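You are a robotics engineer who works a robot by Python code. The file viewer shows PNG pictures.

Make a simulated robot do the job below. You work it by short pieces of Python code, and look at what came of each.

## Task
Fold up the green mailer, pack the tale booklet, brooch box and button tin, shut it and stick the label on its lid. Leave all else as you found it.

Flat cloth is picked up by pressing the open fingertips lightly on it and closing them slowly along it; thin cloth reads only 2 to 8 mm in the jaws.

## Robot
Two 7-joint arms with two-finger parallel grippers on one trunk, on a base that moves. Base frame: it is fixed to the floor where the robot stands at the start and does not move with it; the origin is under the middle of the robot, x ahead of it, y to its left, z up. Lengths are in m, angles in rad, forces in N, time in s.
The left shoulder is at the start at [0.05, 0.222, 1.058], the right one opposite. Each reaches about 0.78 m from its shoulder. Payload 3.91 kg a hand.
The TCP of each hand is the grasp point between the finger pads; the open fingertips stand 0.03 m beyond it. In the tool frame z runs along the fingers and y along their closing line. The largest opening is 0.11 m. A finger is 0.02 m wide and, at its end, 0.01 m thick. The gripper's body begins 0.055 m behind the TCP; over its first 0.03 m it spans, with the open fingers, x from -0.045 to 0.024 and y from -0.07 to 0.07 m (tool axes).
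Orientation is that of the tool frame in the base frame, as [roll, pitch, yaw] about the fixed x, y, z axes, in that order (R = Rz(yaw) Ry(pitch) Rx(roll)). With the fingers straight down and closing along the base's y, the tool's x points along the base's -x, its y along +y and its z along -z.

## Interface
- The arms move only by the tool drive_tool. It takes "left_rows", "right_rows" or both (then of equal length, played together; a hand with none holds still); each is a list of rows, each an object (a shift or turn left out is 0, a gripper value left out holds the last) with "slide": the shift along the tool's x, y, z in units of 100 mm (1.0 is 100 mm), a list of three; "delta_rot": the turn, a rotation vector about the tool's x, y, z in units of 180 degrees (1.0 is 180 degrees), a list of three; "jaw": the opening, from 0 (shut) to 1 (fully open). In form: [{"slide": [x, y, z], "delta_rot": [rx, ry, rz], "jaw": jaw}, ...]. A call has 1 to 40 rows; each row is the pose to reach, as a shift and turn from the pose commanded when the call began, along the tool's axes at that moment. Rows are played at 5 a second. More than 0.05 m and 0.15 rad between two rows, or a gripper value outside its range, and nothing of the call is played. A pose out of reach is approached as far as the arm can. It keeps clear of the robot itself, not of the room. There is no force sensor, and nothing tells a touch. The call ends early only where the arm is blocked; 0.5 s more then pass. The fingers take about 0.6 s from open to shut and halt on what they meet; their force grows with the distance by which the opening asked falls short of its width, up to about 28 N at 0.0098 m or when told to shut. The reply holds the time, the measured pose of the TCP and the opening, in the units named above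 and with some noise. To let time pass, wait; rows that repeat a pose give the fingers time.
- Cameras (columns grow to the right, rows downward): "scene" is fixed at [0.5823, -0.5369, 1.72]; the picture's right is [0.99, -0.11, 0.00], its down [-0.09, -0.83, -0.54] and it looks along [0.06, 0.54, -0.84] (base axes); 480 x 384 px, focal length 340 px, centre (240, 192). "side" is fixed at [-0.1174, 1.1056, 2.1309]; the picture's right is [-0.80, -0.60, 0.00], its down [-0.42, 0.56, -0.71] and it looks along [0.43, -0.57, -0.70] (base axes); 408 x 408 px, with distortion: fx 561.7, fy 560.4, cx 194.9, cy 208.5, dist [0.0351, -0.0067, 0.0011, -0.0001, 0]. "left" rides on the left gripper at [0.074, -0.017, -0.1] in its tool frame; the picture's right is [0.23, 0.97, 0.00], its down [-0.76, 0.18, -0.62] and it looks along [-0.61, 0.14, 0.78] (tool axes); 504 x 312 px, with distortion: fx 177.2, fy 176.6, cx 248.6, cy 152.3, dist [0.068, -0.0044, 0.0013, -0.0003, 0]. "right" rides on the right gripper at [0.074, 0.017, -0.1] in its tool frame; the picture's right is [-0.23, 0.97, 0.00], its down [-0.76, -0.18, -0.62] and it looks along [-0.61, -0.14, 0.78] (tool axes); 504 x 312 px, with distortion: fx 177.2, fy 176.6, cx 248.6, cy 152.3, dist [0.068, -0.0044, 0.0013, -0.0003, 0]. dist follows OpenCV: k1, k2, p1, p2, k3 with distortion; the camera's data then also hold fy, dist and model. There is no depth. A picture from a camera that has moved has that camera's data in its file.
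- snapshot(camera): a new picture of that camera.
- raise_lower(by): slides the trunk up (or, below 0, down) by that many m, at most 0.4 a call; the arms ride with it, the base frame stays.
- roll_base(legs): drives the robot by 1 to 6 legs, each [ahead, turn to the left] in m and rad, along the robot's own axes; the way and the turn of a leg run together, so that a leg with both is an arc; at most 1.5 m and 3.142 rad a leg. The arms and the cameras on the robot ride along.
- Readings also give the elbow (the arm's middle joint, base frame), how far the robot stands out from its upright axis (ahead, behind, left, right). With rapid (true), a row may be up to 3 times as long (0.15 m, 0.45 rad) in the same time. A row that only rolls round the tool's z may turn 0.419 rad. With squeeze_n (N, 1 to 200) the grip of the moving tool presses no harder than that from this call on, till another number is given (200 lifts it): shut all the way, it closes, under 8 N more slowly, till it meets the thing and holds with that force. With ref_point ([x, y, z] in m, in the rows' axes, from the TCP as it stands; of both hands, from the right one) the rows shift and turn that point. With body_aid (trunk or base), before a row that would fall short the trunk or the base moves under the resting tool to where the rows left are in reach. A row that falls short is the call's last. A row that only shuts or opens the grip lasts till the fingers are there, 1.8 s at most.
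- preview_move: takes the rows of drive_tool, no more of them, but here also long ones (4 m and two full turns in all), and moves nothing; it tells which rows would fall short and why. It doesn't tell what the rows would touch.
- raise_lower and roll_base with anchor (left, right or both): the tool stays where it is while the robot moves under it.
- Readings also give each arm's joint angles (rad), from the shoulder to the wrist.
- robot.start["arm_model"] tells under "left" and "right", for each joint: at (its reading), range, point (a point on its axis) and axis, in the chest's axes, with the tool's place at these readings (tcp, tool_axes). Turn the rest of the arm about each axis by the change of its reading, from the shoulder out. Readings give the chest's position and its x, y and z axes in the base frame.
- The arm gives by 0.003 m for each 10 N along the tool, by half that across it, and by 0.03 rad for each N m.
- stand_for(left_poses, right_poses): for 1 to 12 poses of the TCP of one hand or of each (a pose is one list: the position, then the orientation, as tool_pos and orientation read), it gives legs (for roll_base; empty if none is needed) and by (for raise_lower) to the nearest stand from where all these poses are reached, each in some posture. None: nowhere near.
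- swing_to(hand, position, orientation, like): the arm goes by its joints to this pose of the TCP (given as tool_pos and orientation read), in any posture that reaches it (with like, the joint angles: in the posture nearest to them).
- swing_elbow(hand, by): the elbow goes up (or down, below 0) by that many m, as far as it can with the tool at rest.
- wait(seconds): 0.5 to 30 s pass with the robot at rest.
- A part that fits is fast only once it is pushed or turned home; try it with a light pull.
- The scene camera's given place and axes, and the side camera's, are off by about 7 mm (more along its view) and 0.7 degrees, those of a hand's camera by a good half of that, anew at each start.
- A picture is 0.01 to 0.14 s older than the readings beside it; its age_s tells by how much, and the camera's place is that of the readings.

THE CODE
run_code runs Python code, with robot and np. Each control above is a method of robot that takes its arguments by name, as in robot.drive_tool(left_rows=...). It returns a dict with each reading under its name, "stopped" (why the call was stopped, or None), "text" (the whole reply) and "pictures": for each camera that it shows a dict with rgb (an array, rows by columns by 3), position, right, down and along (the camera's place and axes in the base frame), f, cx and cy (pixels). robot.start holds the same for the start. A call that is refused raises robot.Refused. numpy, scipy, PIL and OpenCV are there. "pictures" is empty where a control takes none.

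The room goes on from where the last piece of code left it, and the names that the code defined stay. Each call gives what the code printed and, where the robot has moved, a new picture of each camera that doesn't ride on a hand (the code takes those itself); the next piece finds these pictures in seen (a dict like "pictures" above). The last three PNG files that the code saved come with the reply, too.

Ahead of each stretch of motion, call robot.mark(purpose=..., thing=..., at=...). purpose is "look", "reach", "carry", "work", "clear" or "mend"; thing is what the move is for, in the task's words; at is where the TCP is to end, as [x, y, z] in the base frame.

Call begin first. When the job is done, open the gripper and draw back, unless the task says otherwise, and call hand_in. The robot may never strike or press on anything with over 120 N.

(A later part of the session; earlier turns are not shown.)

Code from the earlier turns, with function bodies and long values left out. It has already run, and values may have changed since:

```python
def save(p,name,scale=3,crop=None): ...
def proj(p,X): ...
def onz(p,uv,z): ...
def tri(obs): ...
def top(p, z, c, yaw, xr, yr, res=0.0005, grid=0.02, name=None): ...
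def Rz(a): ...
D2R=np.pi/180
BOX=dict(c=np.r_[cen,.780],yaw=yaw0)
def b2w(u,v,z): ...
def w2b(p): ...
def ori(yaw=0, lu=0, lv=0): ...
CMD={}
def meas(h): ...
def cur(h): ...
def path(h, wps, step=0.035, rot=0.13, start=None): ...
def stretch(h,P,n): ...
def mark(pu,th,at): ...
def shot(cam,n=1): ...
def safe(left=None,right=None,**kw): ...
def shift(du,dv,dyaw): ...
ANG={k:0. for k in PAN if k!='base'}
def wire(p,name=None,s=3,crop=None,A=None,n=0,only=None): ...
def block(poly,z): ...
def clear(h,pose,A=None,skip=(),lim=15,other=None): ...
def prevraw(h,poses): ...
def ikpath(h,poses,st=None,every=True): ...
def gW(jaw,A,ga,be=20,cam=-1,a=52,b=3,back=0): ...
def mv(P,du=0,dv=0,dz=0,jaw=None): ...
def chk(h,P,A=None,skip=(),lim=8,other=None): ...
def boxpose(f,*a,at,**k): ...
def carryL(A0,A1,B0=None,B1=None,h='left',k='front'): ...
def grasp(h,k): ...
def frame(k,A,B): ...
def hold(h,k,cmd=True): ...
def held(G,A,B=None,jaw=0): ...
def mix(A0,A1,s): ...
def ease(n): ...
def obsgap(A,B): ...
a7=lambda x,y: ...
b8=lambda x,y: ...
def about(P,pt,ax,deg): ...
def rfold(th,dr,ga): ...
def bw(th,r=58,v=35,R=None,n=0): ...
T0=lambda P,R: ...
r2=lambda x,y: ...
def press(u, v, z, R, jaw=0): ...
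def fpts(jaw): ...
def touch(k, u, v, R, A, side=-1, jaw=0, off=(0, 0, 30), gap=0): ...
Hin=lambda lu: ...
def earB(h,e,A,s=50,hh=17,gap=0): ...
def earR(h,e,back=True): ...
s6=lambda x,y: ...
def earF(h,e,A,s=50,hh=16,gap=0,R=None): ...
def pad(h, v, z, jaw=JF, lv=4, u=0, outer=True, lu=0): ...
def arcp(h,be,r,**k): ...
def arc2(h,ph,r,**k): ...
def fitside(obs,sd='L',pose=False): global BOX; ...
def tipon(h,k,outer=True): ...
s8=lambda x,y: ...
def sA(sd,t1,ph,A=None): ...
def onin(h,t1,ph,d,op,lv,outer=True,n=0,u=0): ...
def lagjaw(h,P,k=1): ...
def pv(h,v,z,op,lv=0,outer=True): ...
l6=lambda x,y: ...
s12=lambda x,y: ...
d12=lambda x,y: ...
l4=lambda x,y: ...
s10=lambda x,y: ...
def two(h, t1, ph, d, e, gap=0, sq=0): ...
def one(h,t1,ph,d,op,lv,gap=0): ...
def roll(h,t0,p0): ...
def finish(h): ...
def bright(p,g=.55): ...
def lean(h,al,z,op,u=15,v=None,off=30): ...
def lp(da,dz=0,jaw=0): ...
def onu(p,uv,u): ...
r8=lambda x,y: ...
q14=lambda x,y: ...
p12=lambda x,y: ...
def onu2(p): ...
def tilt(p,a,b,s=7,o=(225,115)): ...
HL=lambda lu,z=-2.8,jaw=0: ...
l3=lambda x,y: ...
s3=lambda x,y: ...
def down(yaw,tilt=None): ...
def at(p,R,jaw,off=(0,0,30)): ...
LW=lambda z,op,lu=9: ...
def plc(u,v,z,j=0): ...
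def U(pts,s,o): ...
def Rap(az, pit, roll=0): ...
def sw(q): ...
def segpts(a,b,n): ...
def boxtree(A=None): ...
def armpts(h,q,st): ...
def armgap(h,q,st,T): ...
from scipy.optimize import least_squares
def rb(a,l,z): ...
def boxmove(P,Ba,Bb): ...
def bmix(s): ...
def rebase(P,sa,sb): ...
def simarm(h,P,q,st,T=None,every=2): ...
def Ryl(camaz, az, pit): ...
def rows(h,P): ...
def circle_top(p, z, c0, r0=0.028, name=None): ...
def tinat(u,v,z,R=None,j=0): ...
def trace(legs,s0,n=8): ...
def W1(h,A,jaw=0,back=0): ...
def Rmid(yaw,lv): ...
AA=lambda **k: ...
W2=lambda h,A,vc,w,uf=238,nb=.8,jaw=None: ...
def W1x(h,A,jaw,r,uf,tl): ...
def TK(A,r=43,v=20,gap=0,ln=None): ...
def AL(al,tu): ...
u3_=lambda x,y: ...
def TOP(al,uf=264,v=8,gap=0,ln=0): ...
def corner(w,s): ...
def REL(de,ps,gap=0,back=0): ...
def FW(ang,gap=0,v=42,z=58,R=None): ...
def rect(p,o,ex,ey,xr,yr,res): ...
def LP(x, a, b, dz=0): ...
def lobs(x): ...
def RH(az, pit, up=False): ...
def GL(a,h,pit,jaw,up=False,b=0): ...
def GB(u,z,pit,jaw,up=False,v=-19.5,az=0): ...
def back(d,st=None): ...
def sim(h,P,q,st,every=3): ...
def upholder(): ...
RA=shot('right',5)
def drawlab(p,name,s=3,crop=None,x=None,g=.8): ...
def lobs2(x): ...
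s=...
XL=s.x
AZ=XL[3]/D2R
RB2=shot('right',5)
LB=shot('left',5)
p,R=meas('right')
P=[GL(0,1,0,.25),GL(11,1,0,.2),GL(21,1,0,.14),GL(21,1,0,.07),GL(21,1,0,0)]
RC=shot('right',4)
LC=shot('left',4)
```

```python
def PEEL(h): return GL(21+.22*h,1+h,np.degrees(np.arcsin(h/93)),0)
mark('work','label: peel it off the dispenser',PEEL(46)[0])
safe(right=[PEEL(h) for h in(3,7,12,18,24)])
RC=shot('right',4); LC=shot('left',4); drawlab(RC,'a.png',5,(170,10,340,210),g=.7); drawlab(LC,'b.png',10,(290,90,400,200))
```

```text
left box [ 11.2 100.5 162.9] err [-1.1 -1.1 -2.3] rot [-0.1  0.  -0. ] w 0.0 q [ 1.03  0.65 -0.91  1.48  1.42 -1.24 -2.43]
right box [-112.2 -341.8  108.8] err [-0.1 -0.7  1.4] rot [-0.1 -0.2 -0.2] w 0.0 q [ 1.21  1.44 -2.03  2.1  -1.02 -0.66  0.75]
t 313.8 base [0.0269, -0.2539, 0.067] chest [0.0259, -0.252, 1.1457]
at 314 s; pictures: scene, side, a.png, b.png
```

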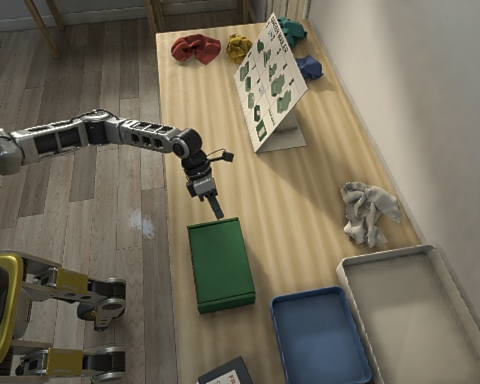

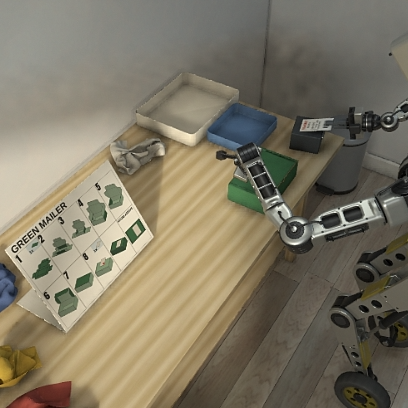

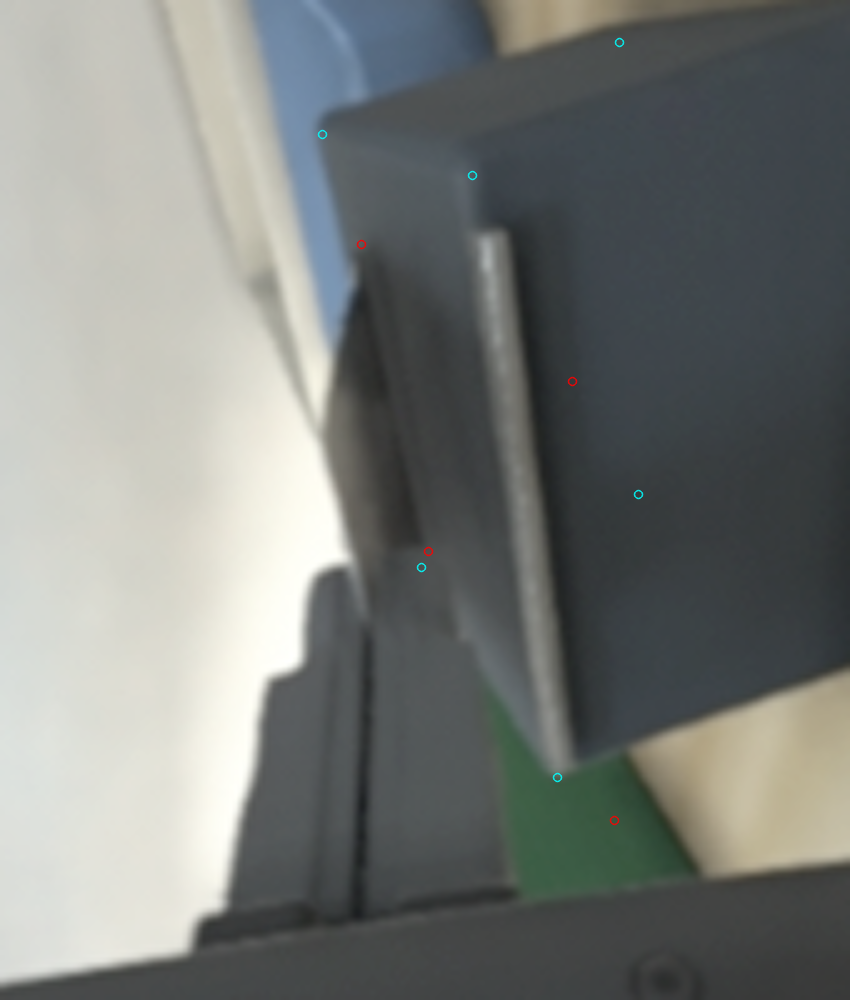

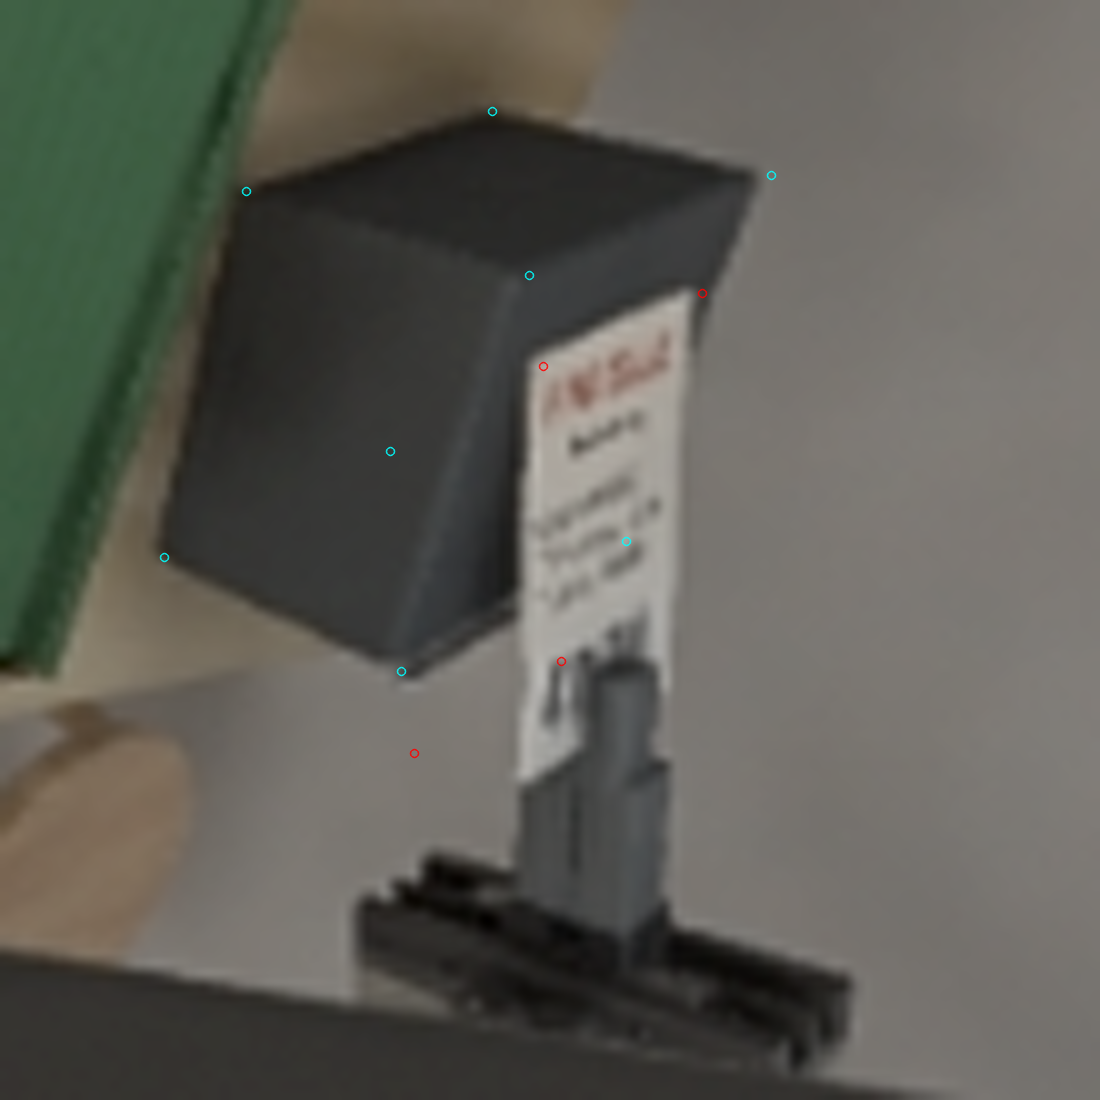

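```python
mark('carry','label',GB(-36,100,15,0)[0])
W1=GL(27,62,15,0,b=8); W2=at(b2w(-62,-250,150),RH(AZ-4,15),0)
P=path('right',[W1,W2],step=.03)
chk('right',P,lim=12,skip=('label',))
safe(right=P)
RC=shot('right',4); LC=shot('left',4); save(bright(RC,.7),'a.png',3); save(bright(LC,.8),'b.png',7,(270,80,420,210))
SC=shot('scene',4); save(bright(SC,.8),'c.png',6,(150,200,330,384))
```

```text
left box [ 11.3 100.4 163.3] err [-1.  -1.2 -1.9] rot [-0.1  0.  -0. ] w 0.0 q [ 1.04  0.65 -0.91  1.48  1.42 -1.24 -2.43]
right box [ -91.5 -255.5  159.6] err [-1.1 -0.1  1.8] rot [-0.1 -0.1 -0.3] w 0.0 q [ 1.34  1.22 -1.98  2.29 -0.46 -0.96  0.3 ]
t 315.2 base [0.0269, -0.2539, 0.067] chest [0.0259, -0.2531, 1.1453]
at 315 s; pictures: scene, side, a.png, b.png, c.png
```

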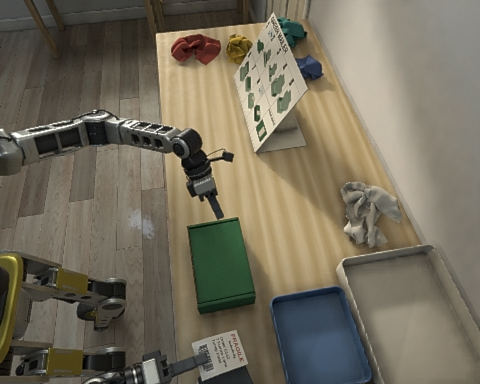

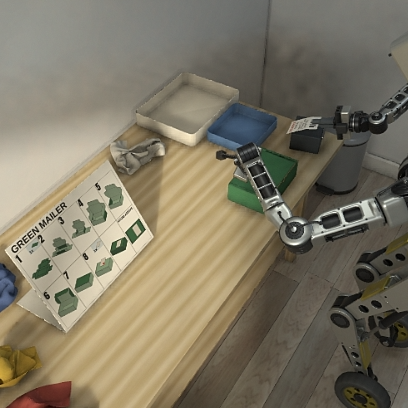

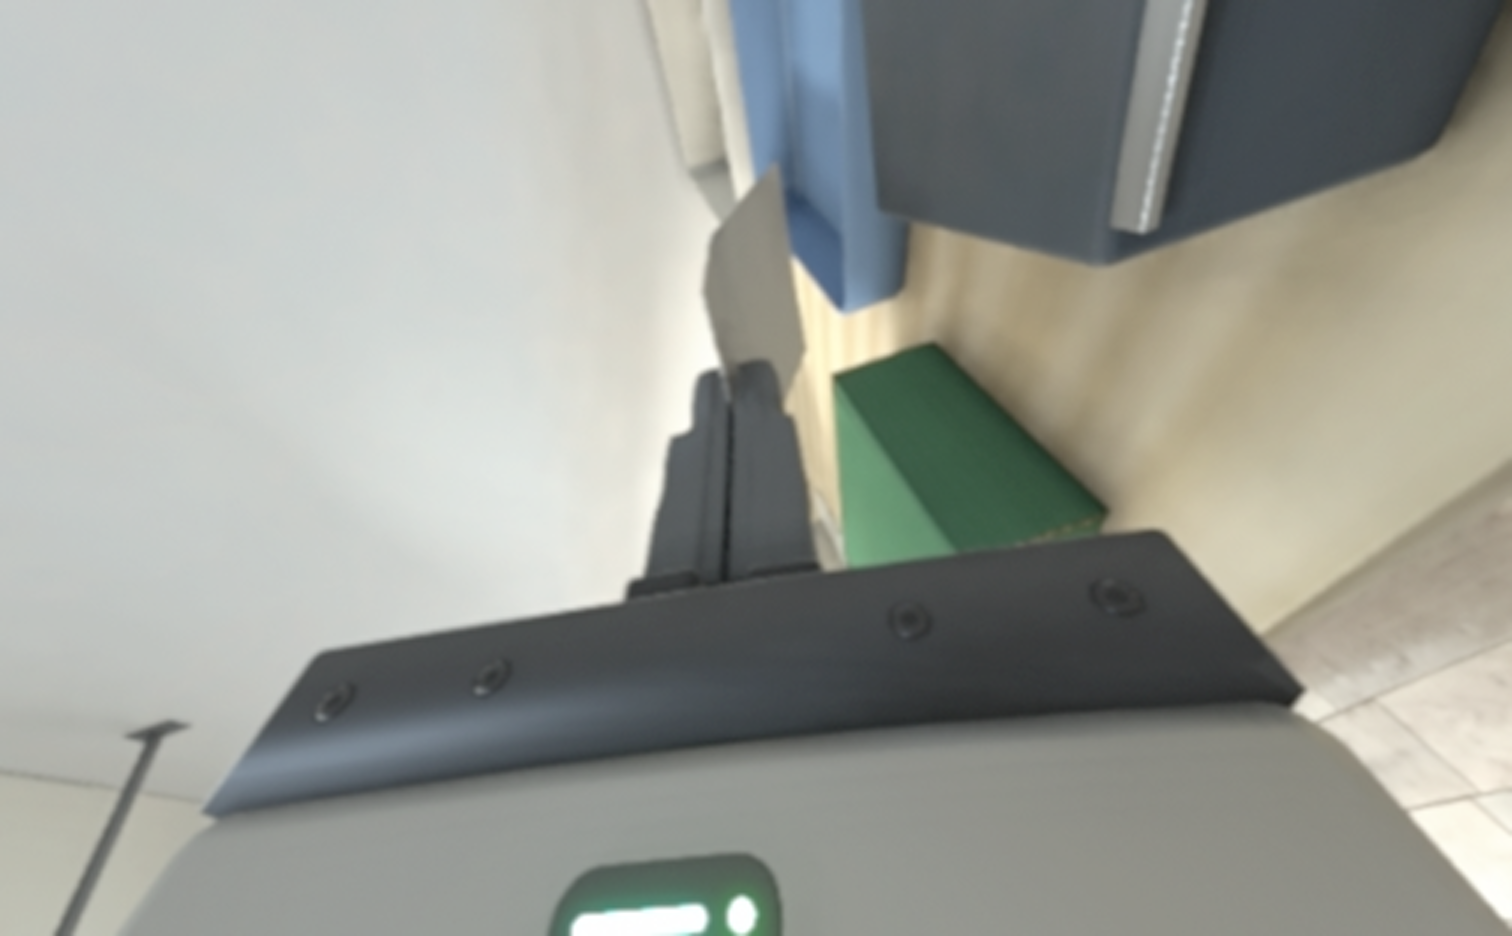

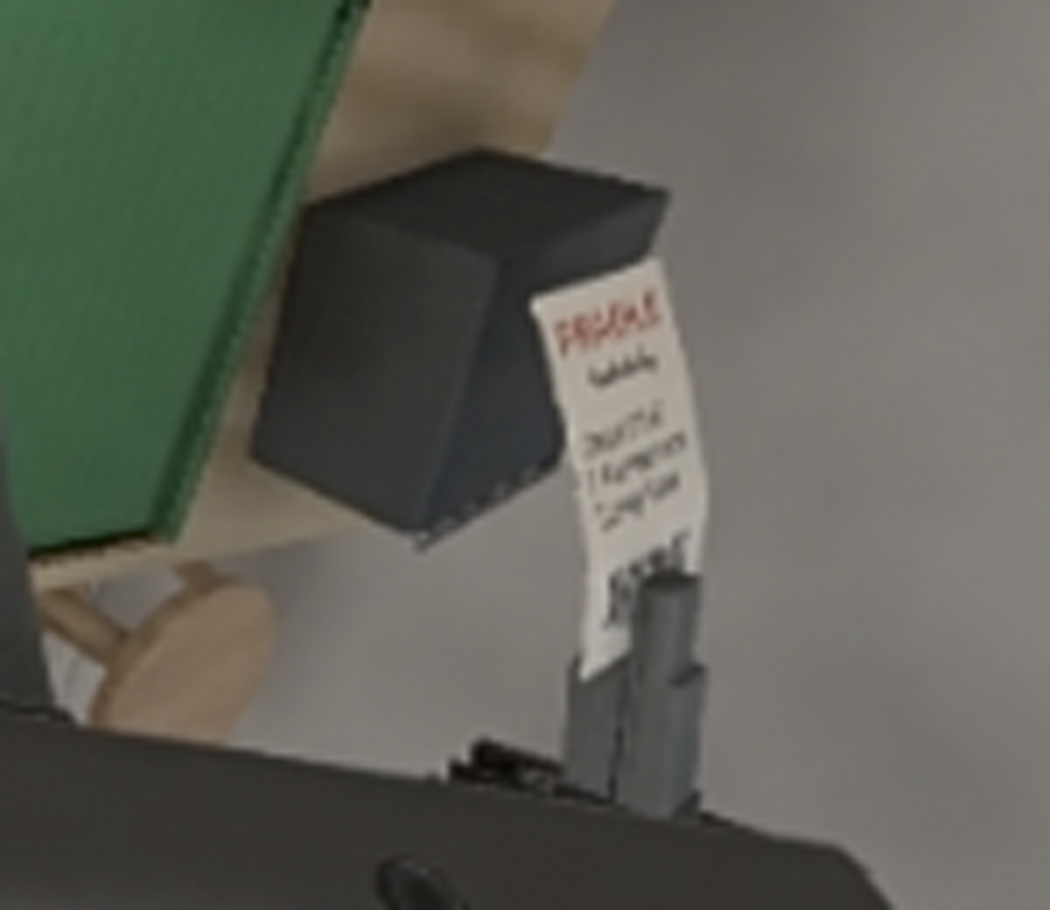

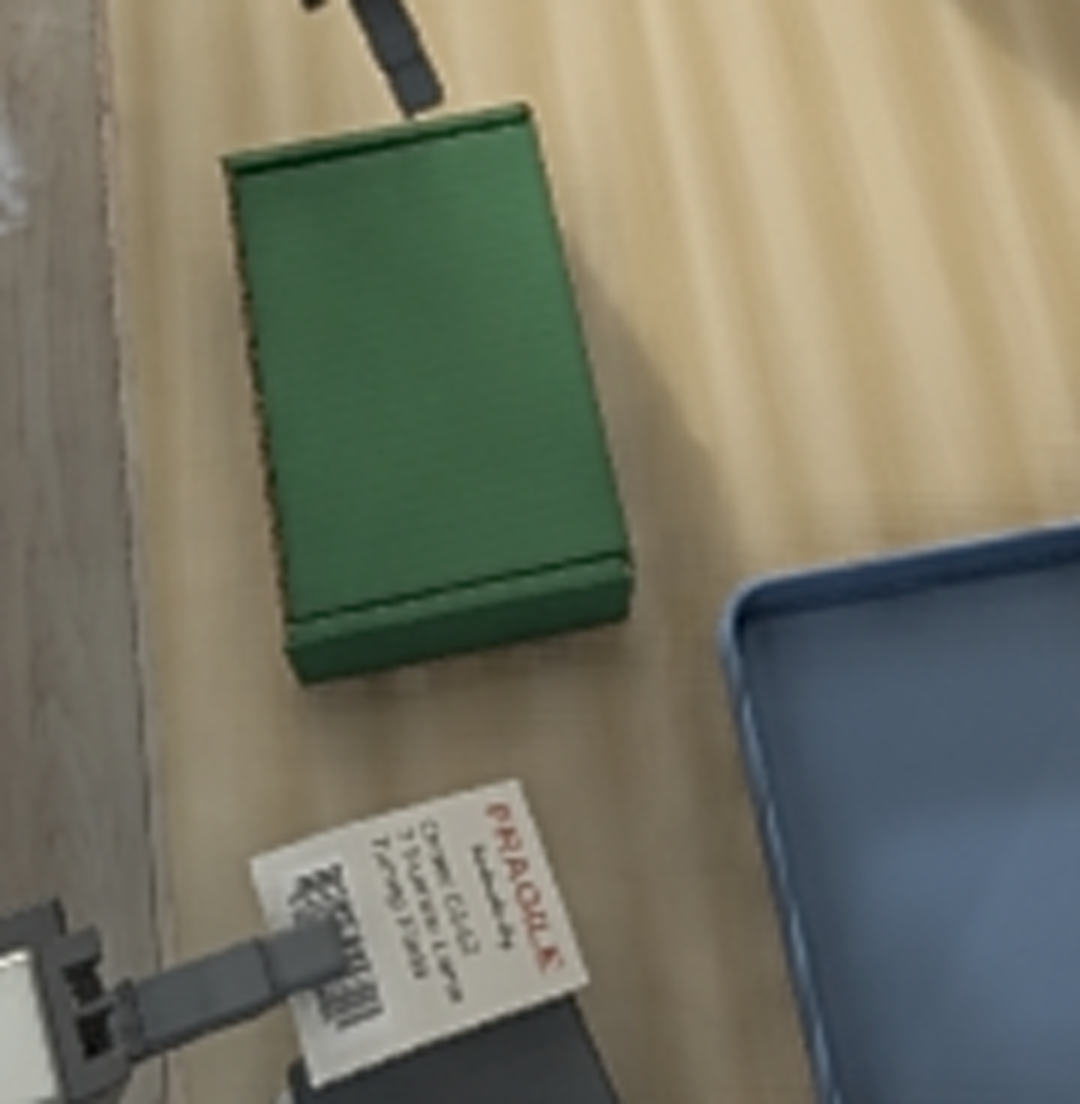

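```python
oS=(150,200); oL=(270,80); p,R=meas('right')
for nm,obs in dict(farL=[(SC,U((518,779),6,oS)),(LC,U((530,297),7,oL)),(RC,U((806,350),3,(0,0)))],farR=[(SC,U((591,985),6,oS)),(LC,U((660,257),7,oL)),(RC,U((778,163),3,(0,0)))],
   nearL=[(SC,U((248,860),6,oS)),(LC,U((582,680),7,oL))]).items():
    X,res=tri(obs); print(nm,((X-p)@R*1000).round(1),w2b(X).round(1),res)
print('nearR',((onz(SC,U((313,1090),6,oS),p[2]-.002)[0]-p)@R*1000).round(1))
for uv in((221,156),(529,101),(636,566),(288,650)): print(w2b(onz(SC,U(uv,6,oS),.7798+.075)[0]).round(1))
for uv in((631,617),(302,685)): print(w2b(onz(SC,U(uv,6,oS),.7798)[0]).round(1))
for uv,z in(((834,374),.075),((934,342),0),((1108,511),0)): print('R',w2b(onz(RC,U(uv,3,(0,0)),.7798+z)[0]).round(1))
ANG['lid']=91.4
wire(bright(LC,.8),'a.png',3,only=['lid','sideL','sideR','back']); wire(bright(RC,.8),'b.png',6,(250,90,390,200),only=['lid','sideR','front']); wire(bright(SC,.8),'c.png',9,(175,210,265,320),only=['lid','sideR','sideL','front'])
```

```text
farL [-40.2  22.6 121.4] [  10.8 -195.9  106.3] [array([ 0.1, -0.4]), array([1.5, 0.1]), array([ 1.9, -0.1])]
farR [ 36.3  22.6 121. ] [  24.3 -271.2  106.6] [array([ 0. , -0.4]), array([0.8, 0.1]), array([ 1.3, -0.6])]
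nearL [-39.6   3.2  10. ] [ -90.  -215.   153.9] [array([0.2, 0. ]), array([-0.1,  0.2])]
nearR [37.6 -0.2  8.9]
[-77.9 109.8  75. ]
[ 71.2 112.3  75. ]
[  75.5 -116.1   75. ]
[ -73.5 -123.7   75. ]
[  76.  -117.7    0. ]
[ -74.5 -120.1    0. ]
R [  65.9 -126.7   75. ]
R [  77.3 -114.3    0. ]
R [ -72.8 -116.5    0. ]
at 315 s; pictures: a.png, b.png, c.png
```

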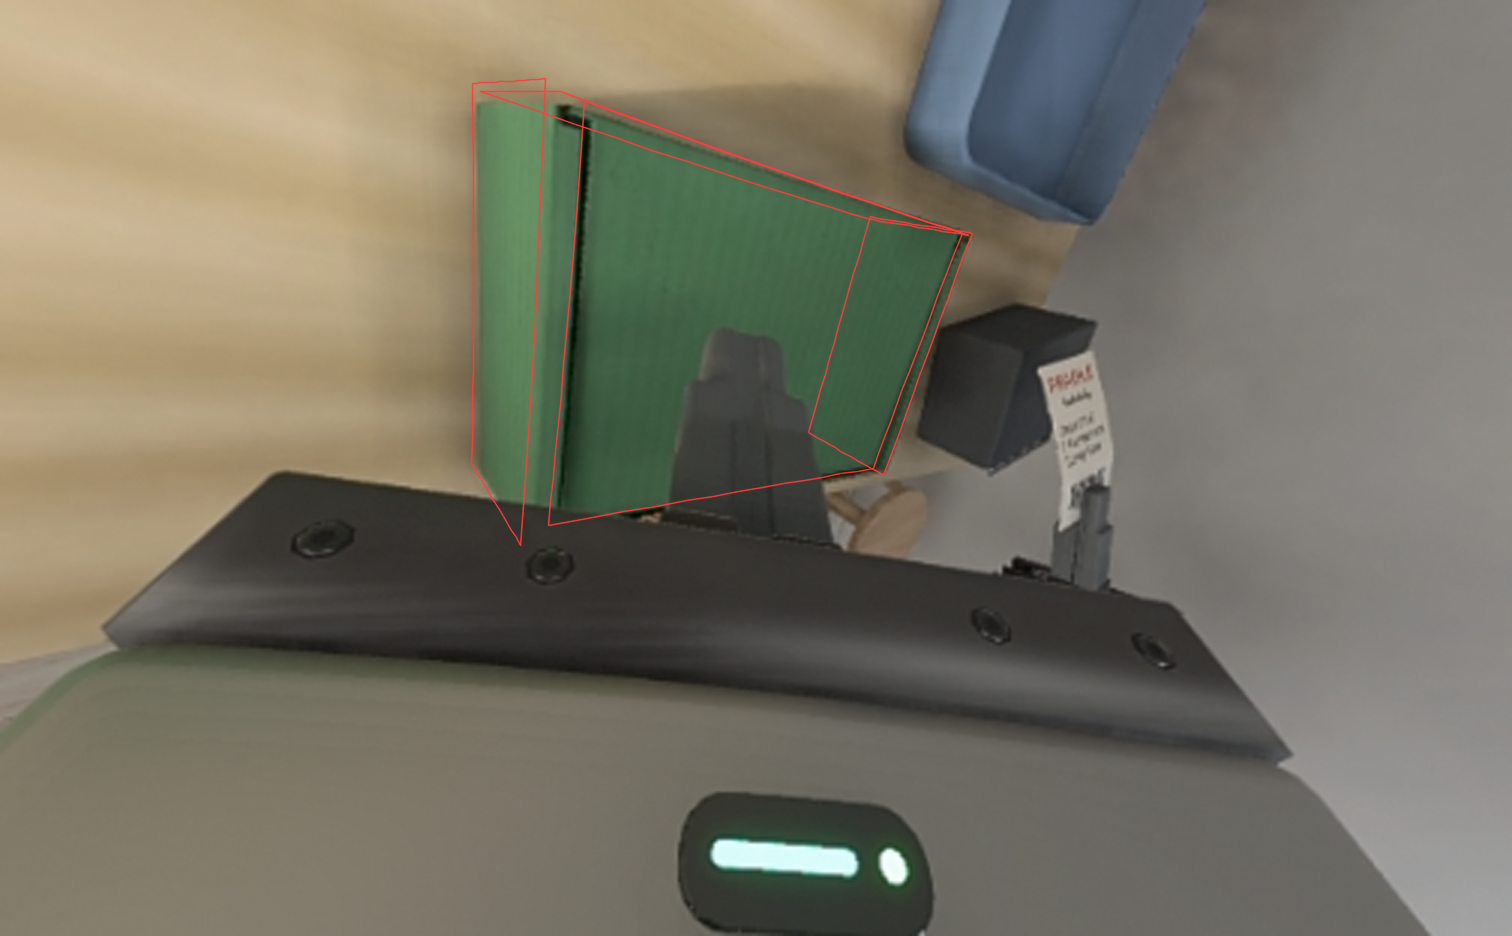

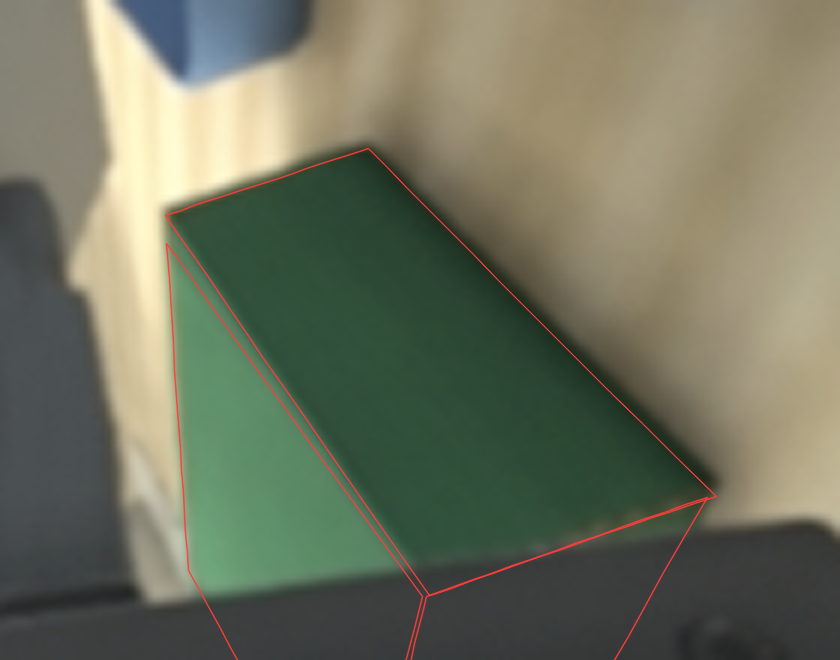

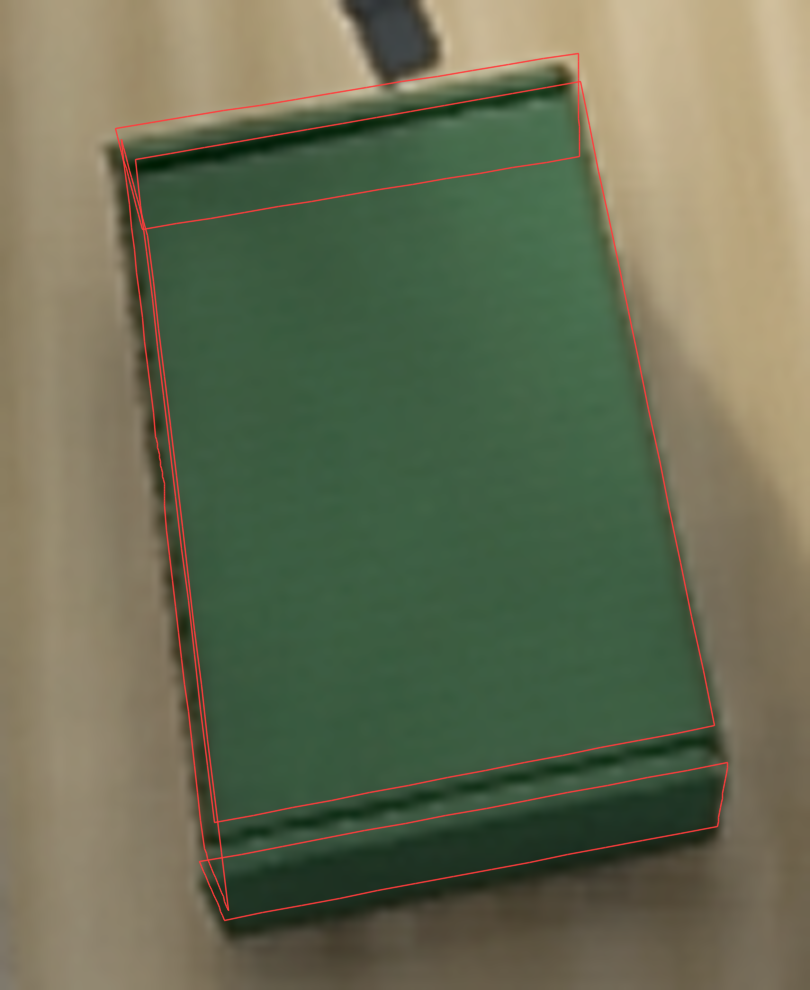

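```python
shift(-1.2,-3.0,1.1); BY=BOX['yaw']/D2R; RB=Rz(BOX['yaw']); print(BOX,BY)
FAR=(-1.5,22.6,121)
def LF(u,v,z,pit,az=0): return at(b2w(u,v,z),RH(BY+az,pit),0,FAR)
H1=LF(56,-19.5,88,10)
P=path('right',[LF(50,-110,112,12,3),H1],step=.035)
chk('right',P,lim=20,skip=('label',),other=[cur('left')])
for x in P: print(w2b(x[0]+x[1]@np.array(FAR)/1000).round(0),end=' ')
safe(right=P)
RC=shot('right',4); LC=shot('left',4); save(bright(RC,.7),'a.png',3); save(bright(LC,.8),'b.png',3)
SC=shot('scene',6); save(bright(SC,.8),'c.png',9,(150,200,270,320))
```

```text
{'c': array([ 0.5675, -0.1868,  0.7798]), 'yaw': 0.09599310885968812} 5.5
[  24. -201.  106.] [  33. -171.  108.] [  41. -141.  110.] [  50. -111.  112.] [ 52. -81. 104.] [ 54. -50.  96.] [ 56. -20.  88.] left box [ 14.3 103.  163. ] err [-1.1 -1.3 -2.2] rot [-0.1  0.  -0. ] w 0.0 q [ 1.04  0.65 -0.91  1.48  1.42 -1.24 -2.43]
right box [-60.6 -22.4 130.6] err [-1.4 -1.4 -0.7] rot [-0.2 -0.2 -0.1] w 0.0 q [ 1.15  0.25 -1.85  1.83 -0.32 -1.63  0.25]
t 317.1 base [0.0269, -0.2539, 0.067] chest [0.0259, -0.2532, 1.1453]
at 317 s; pictures: scene, side, a.png, b.png, c.png
```

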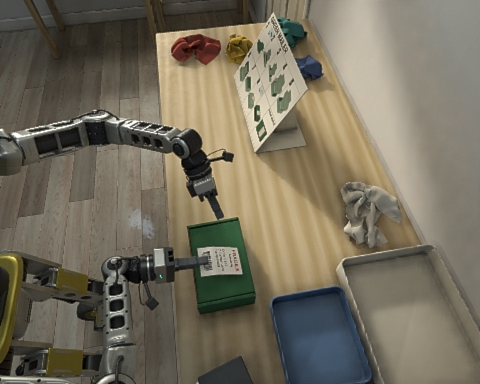

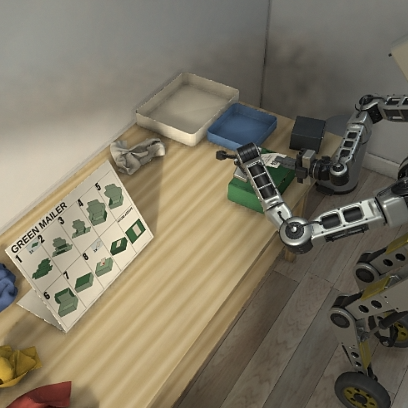

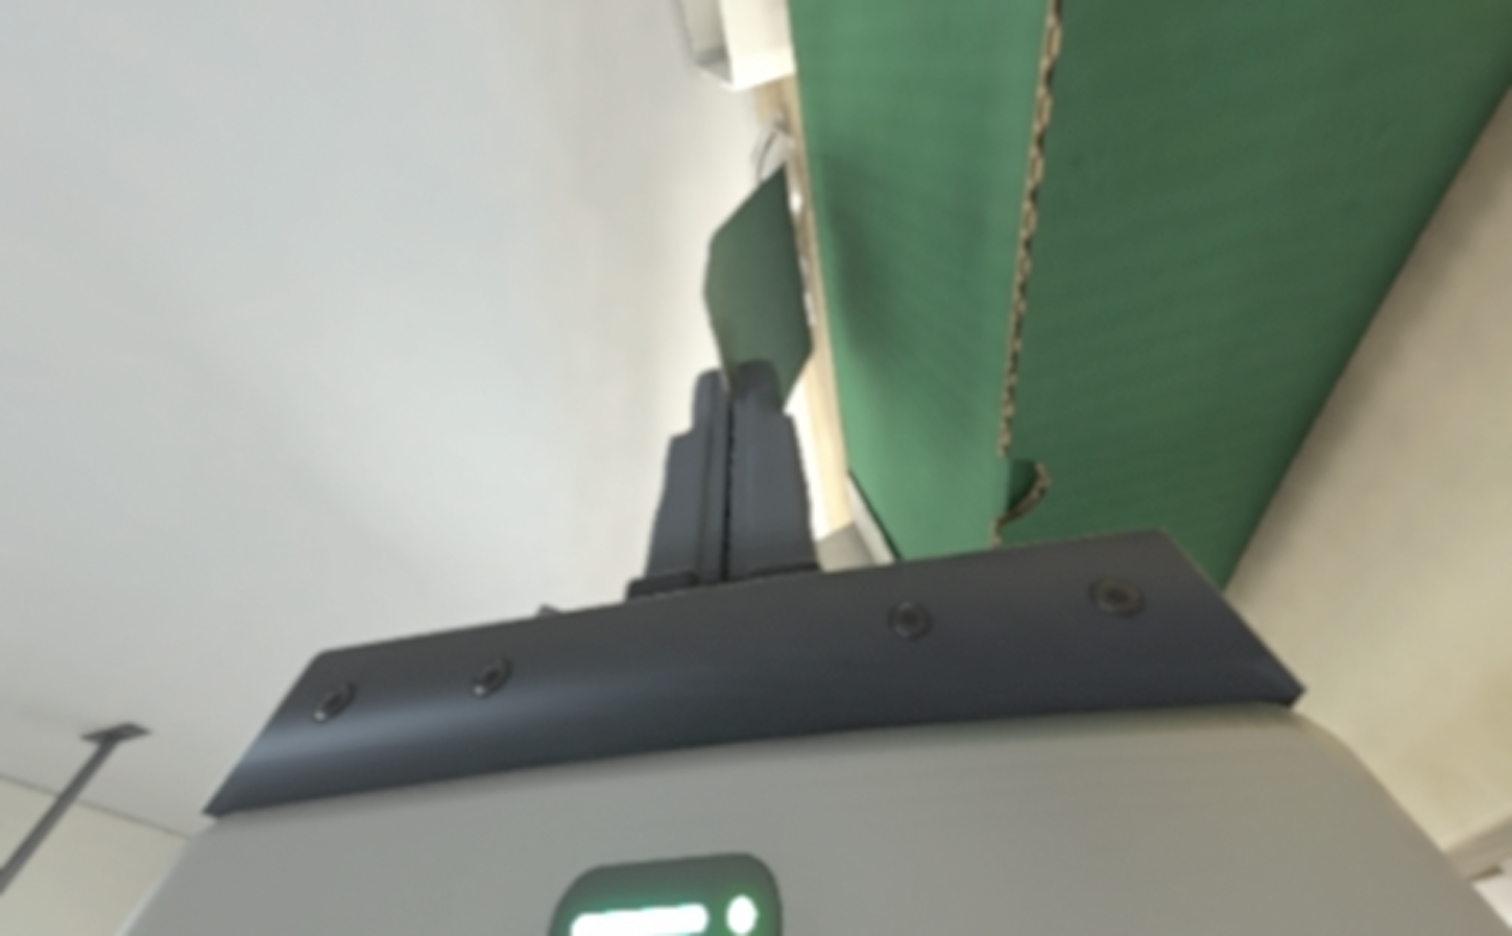

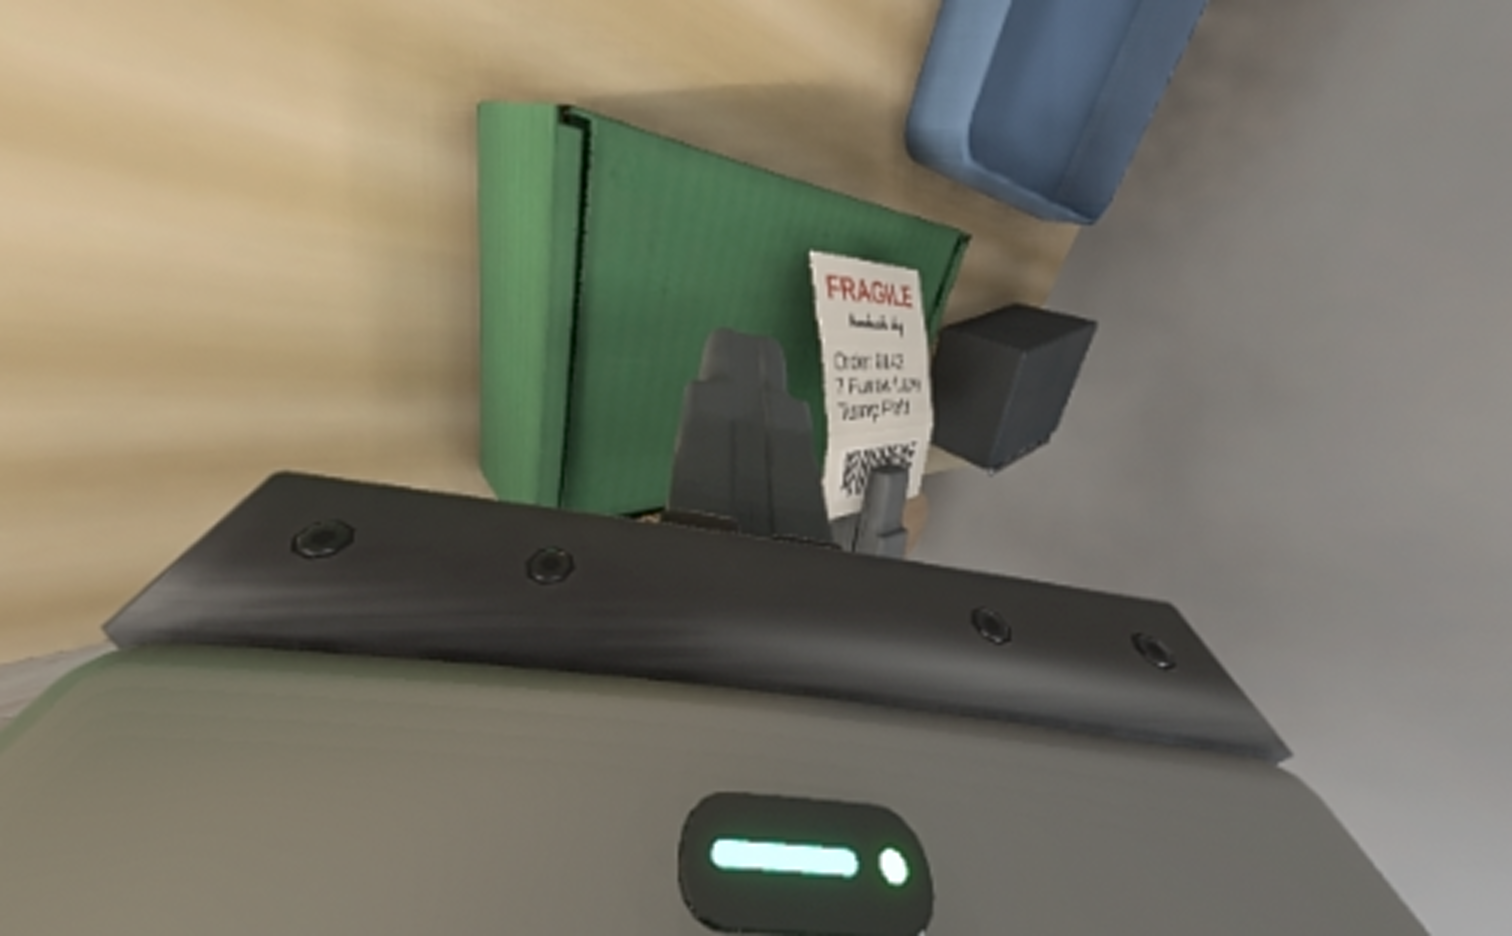

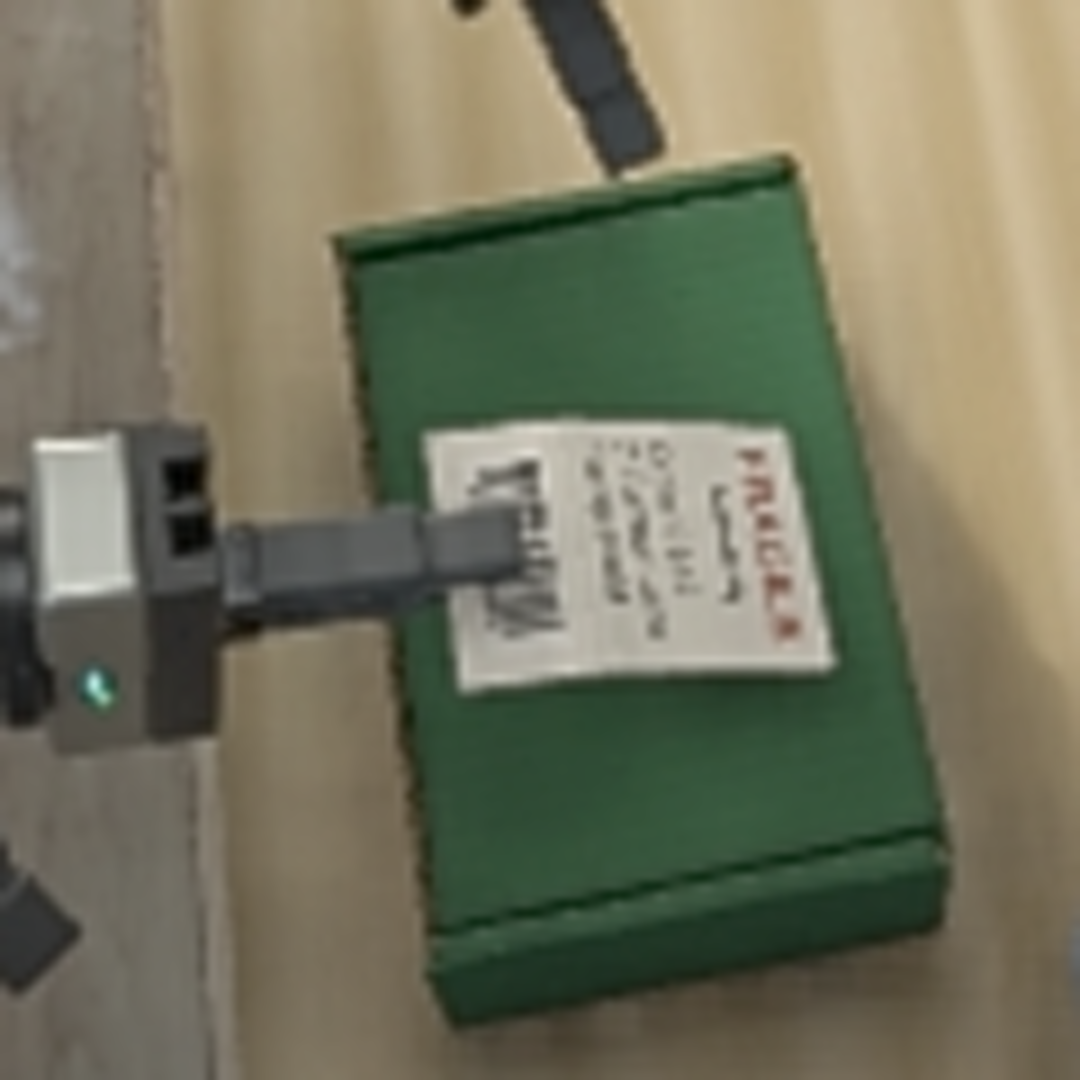

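```python
oS=(150,200); p,R=meas('right')
for nm,obs in dict(farL=[(SC,U((785,426),9,oS)),(LC,U((808,250),3,(0,0))),(RC,U((813,350),3,(0,0)))],farR=[(SC,U((838,667),9,oS)),(LC,U((918,270),3,(0,0))),(RC,U((784,163),3,(0,0)))],
   nearL=[(SC,U((421,432),9,oS)),(LC,U((831,519),3,(0,0)))],
   boxBL=[(SC,U((793,153),9,oS)),(LC,U((560,103),3,(0,0)))],boxBR=[(SC,U((952,850),9,oS)),(LC,U((971,236),3,(0,0)))]).items():
    X,res=tri(obs); print(nm,((X-p)@R*1000).round(1),w2b(X).round(1),res)
print('nearR',w2b(onz(SC,U((461,694),9,oS),p[2]-.002)[0]).round(1))
im=top(bright(SC,.8),.7798+.074,BOX['c'],BOX['yaw'],(-.1,.1),(-.14,.14),.00025,.02,'a.png')
wire(bright(RC,.7),'b.png',3,only=['lid','front'])
```

```text
farL [-39.7  25.4 118.5] [51.9 16.9 85.4] [array([-0.1, -0. ]), array([ 1.3, -0.6]), array([0.9, 0.5])]
farR [ 36.5  25.4 118.7] [ 52.  -59.3  85.6] [array([-0.2, -0.1]), array([ 0.8, -0.3]), array([ 0.8, -0.1])]
nearL [-37.4  -2.2   9.2] [-51.1  15.  131.1] [array([0.9, 0.3]), array([-0.7,  1.9])]
boxBL [-136.9   32.7  142.1] [ 74.2 114.   73.9] [array([-0.1,  0. ]), array([ 0. , -0.3])]
boxBR [ 91.3  34.2 141.8] [  73.2 -114.2   73.1] [array([-0.3,  0.1]), array([ 0.3, -0.5])]
nearR [-53.2 -61.  128.6]
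at 317 s; pictures: a.png, b.png
```

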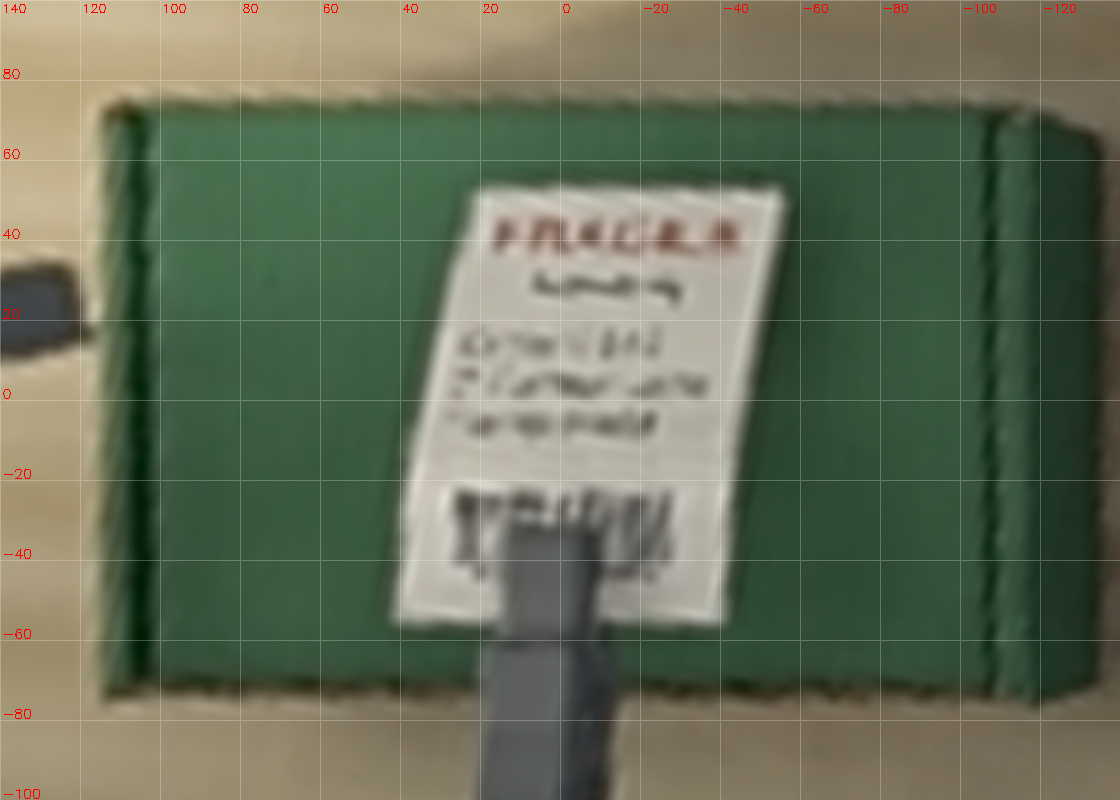

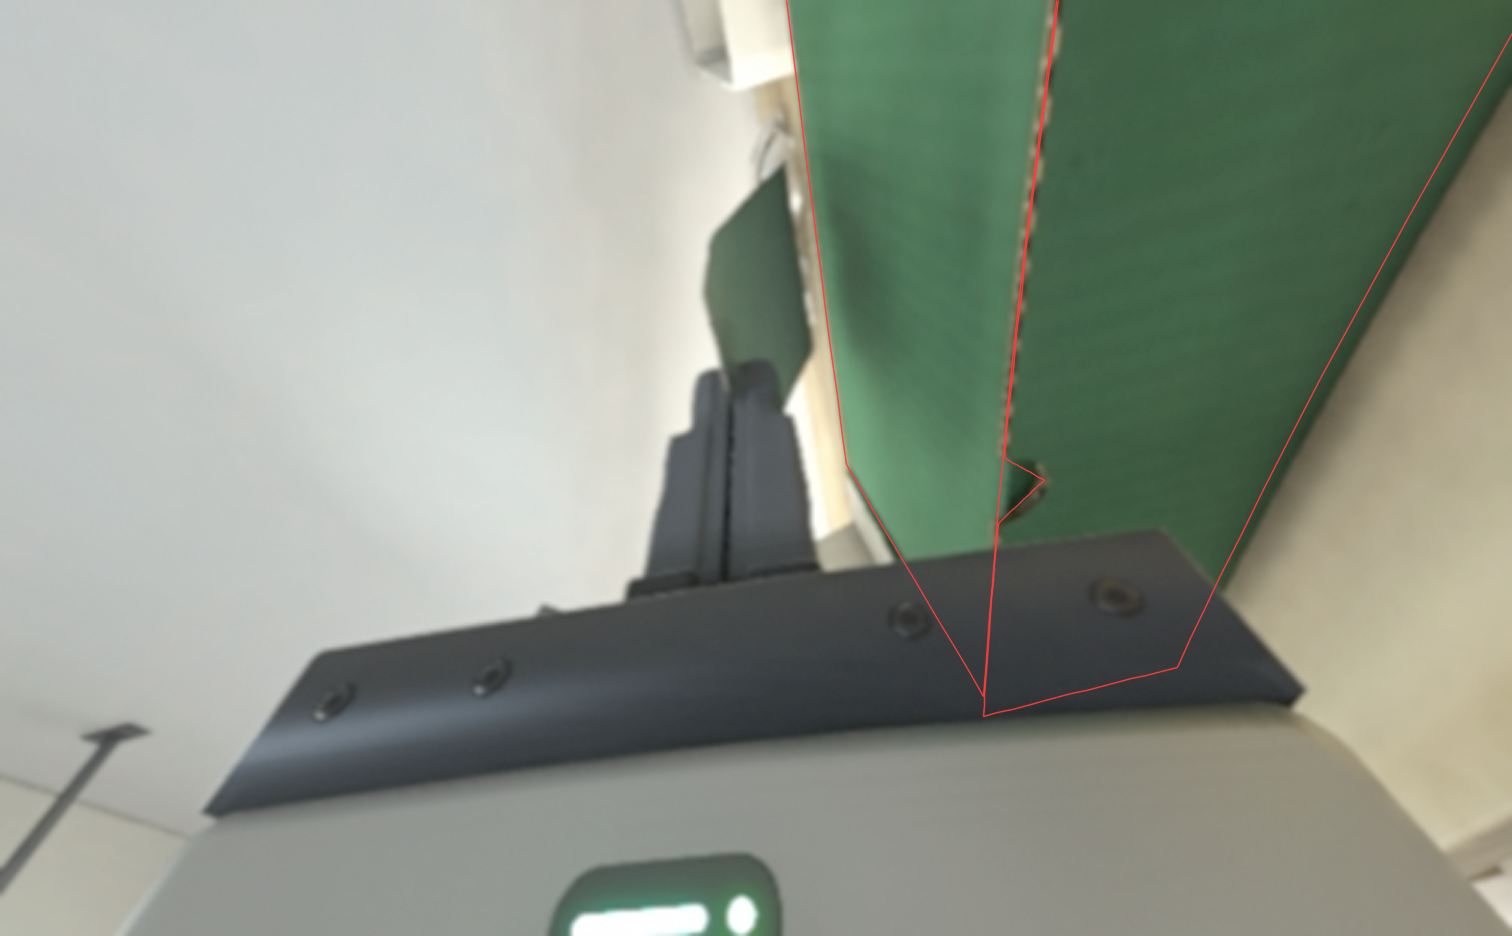

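```python
RLp=ori(180,15,-35)
def LH(u,z,pit,jaw=0,v=-19.2): return at(b2w(u+1.2,v+1.2,z+.5),RH(BY,pit),jaw,(-1.4,0,47.3))
def hu(z): return 57-np.sqrt(76**2-(z-73)**2)+.4
P=[LH(-9.5,116,10),LH(hu(110),110,10)]+[LH(hu(z),z,pt) for z,pt in((104,11),(97,12),(90,13),(84.5,14))]
PL=stretch('left',path('left',[press(38,-19,100,RLp)],step=.03),len(P))
chk('right',P,lim=8,skip=('label',),other=PL); print([w2b(x[0]).round(1) for x in P])
mark('carry','label',P[-1][0])
safe(left=PL,right=P)
RC=shot('right',4); LC=shot('left',4); save(bright(RC,.7),'a.png',3); save(bright(LC,.8),'b.png',3)
SC=shot('scene',6); top(bright(SC,.8),.7798+.073,BOX['c'],BOX['yaw'],(-.1,.1),(-.14,.14),.00025,.02,'c.png');
```

```text
[array([-54.9, -19.4, 124.7]), array([-54.4, -19.4, 118.7]), array([-57.2, -19.4, 113.5]), array([-59.8, -19.4, 107.3]), array([-61.6, -19.4, 101.1]), array([-62.4, -19.4,  96.4])]
left box [ 29.2  -3.  131.2] err [-1.  -0.6  1. ] rot [-0.1  0.2 -0.2] w 0.0 q [ 1.07  0.37 -1.01  1.31  1.25 -1.15 -2.31]
right box [-63.  -19.1  97.2] err [-0.6  0.3  0.8] rot [ 0.2 -0.2  0.2] w 0.0 q [ 1.12  0.23 -1.87  1.77 -0.28 -1.58  0.28]
t 318.8 base [0.0269, -0.2539, 0.067] chest [0.0256, -0.2528, 1.1422]
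at 319 s; pictures: scene, side, a.png, b.png, c.png
```

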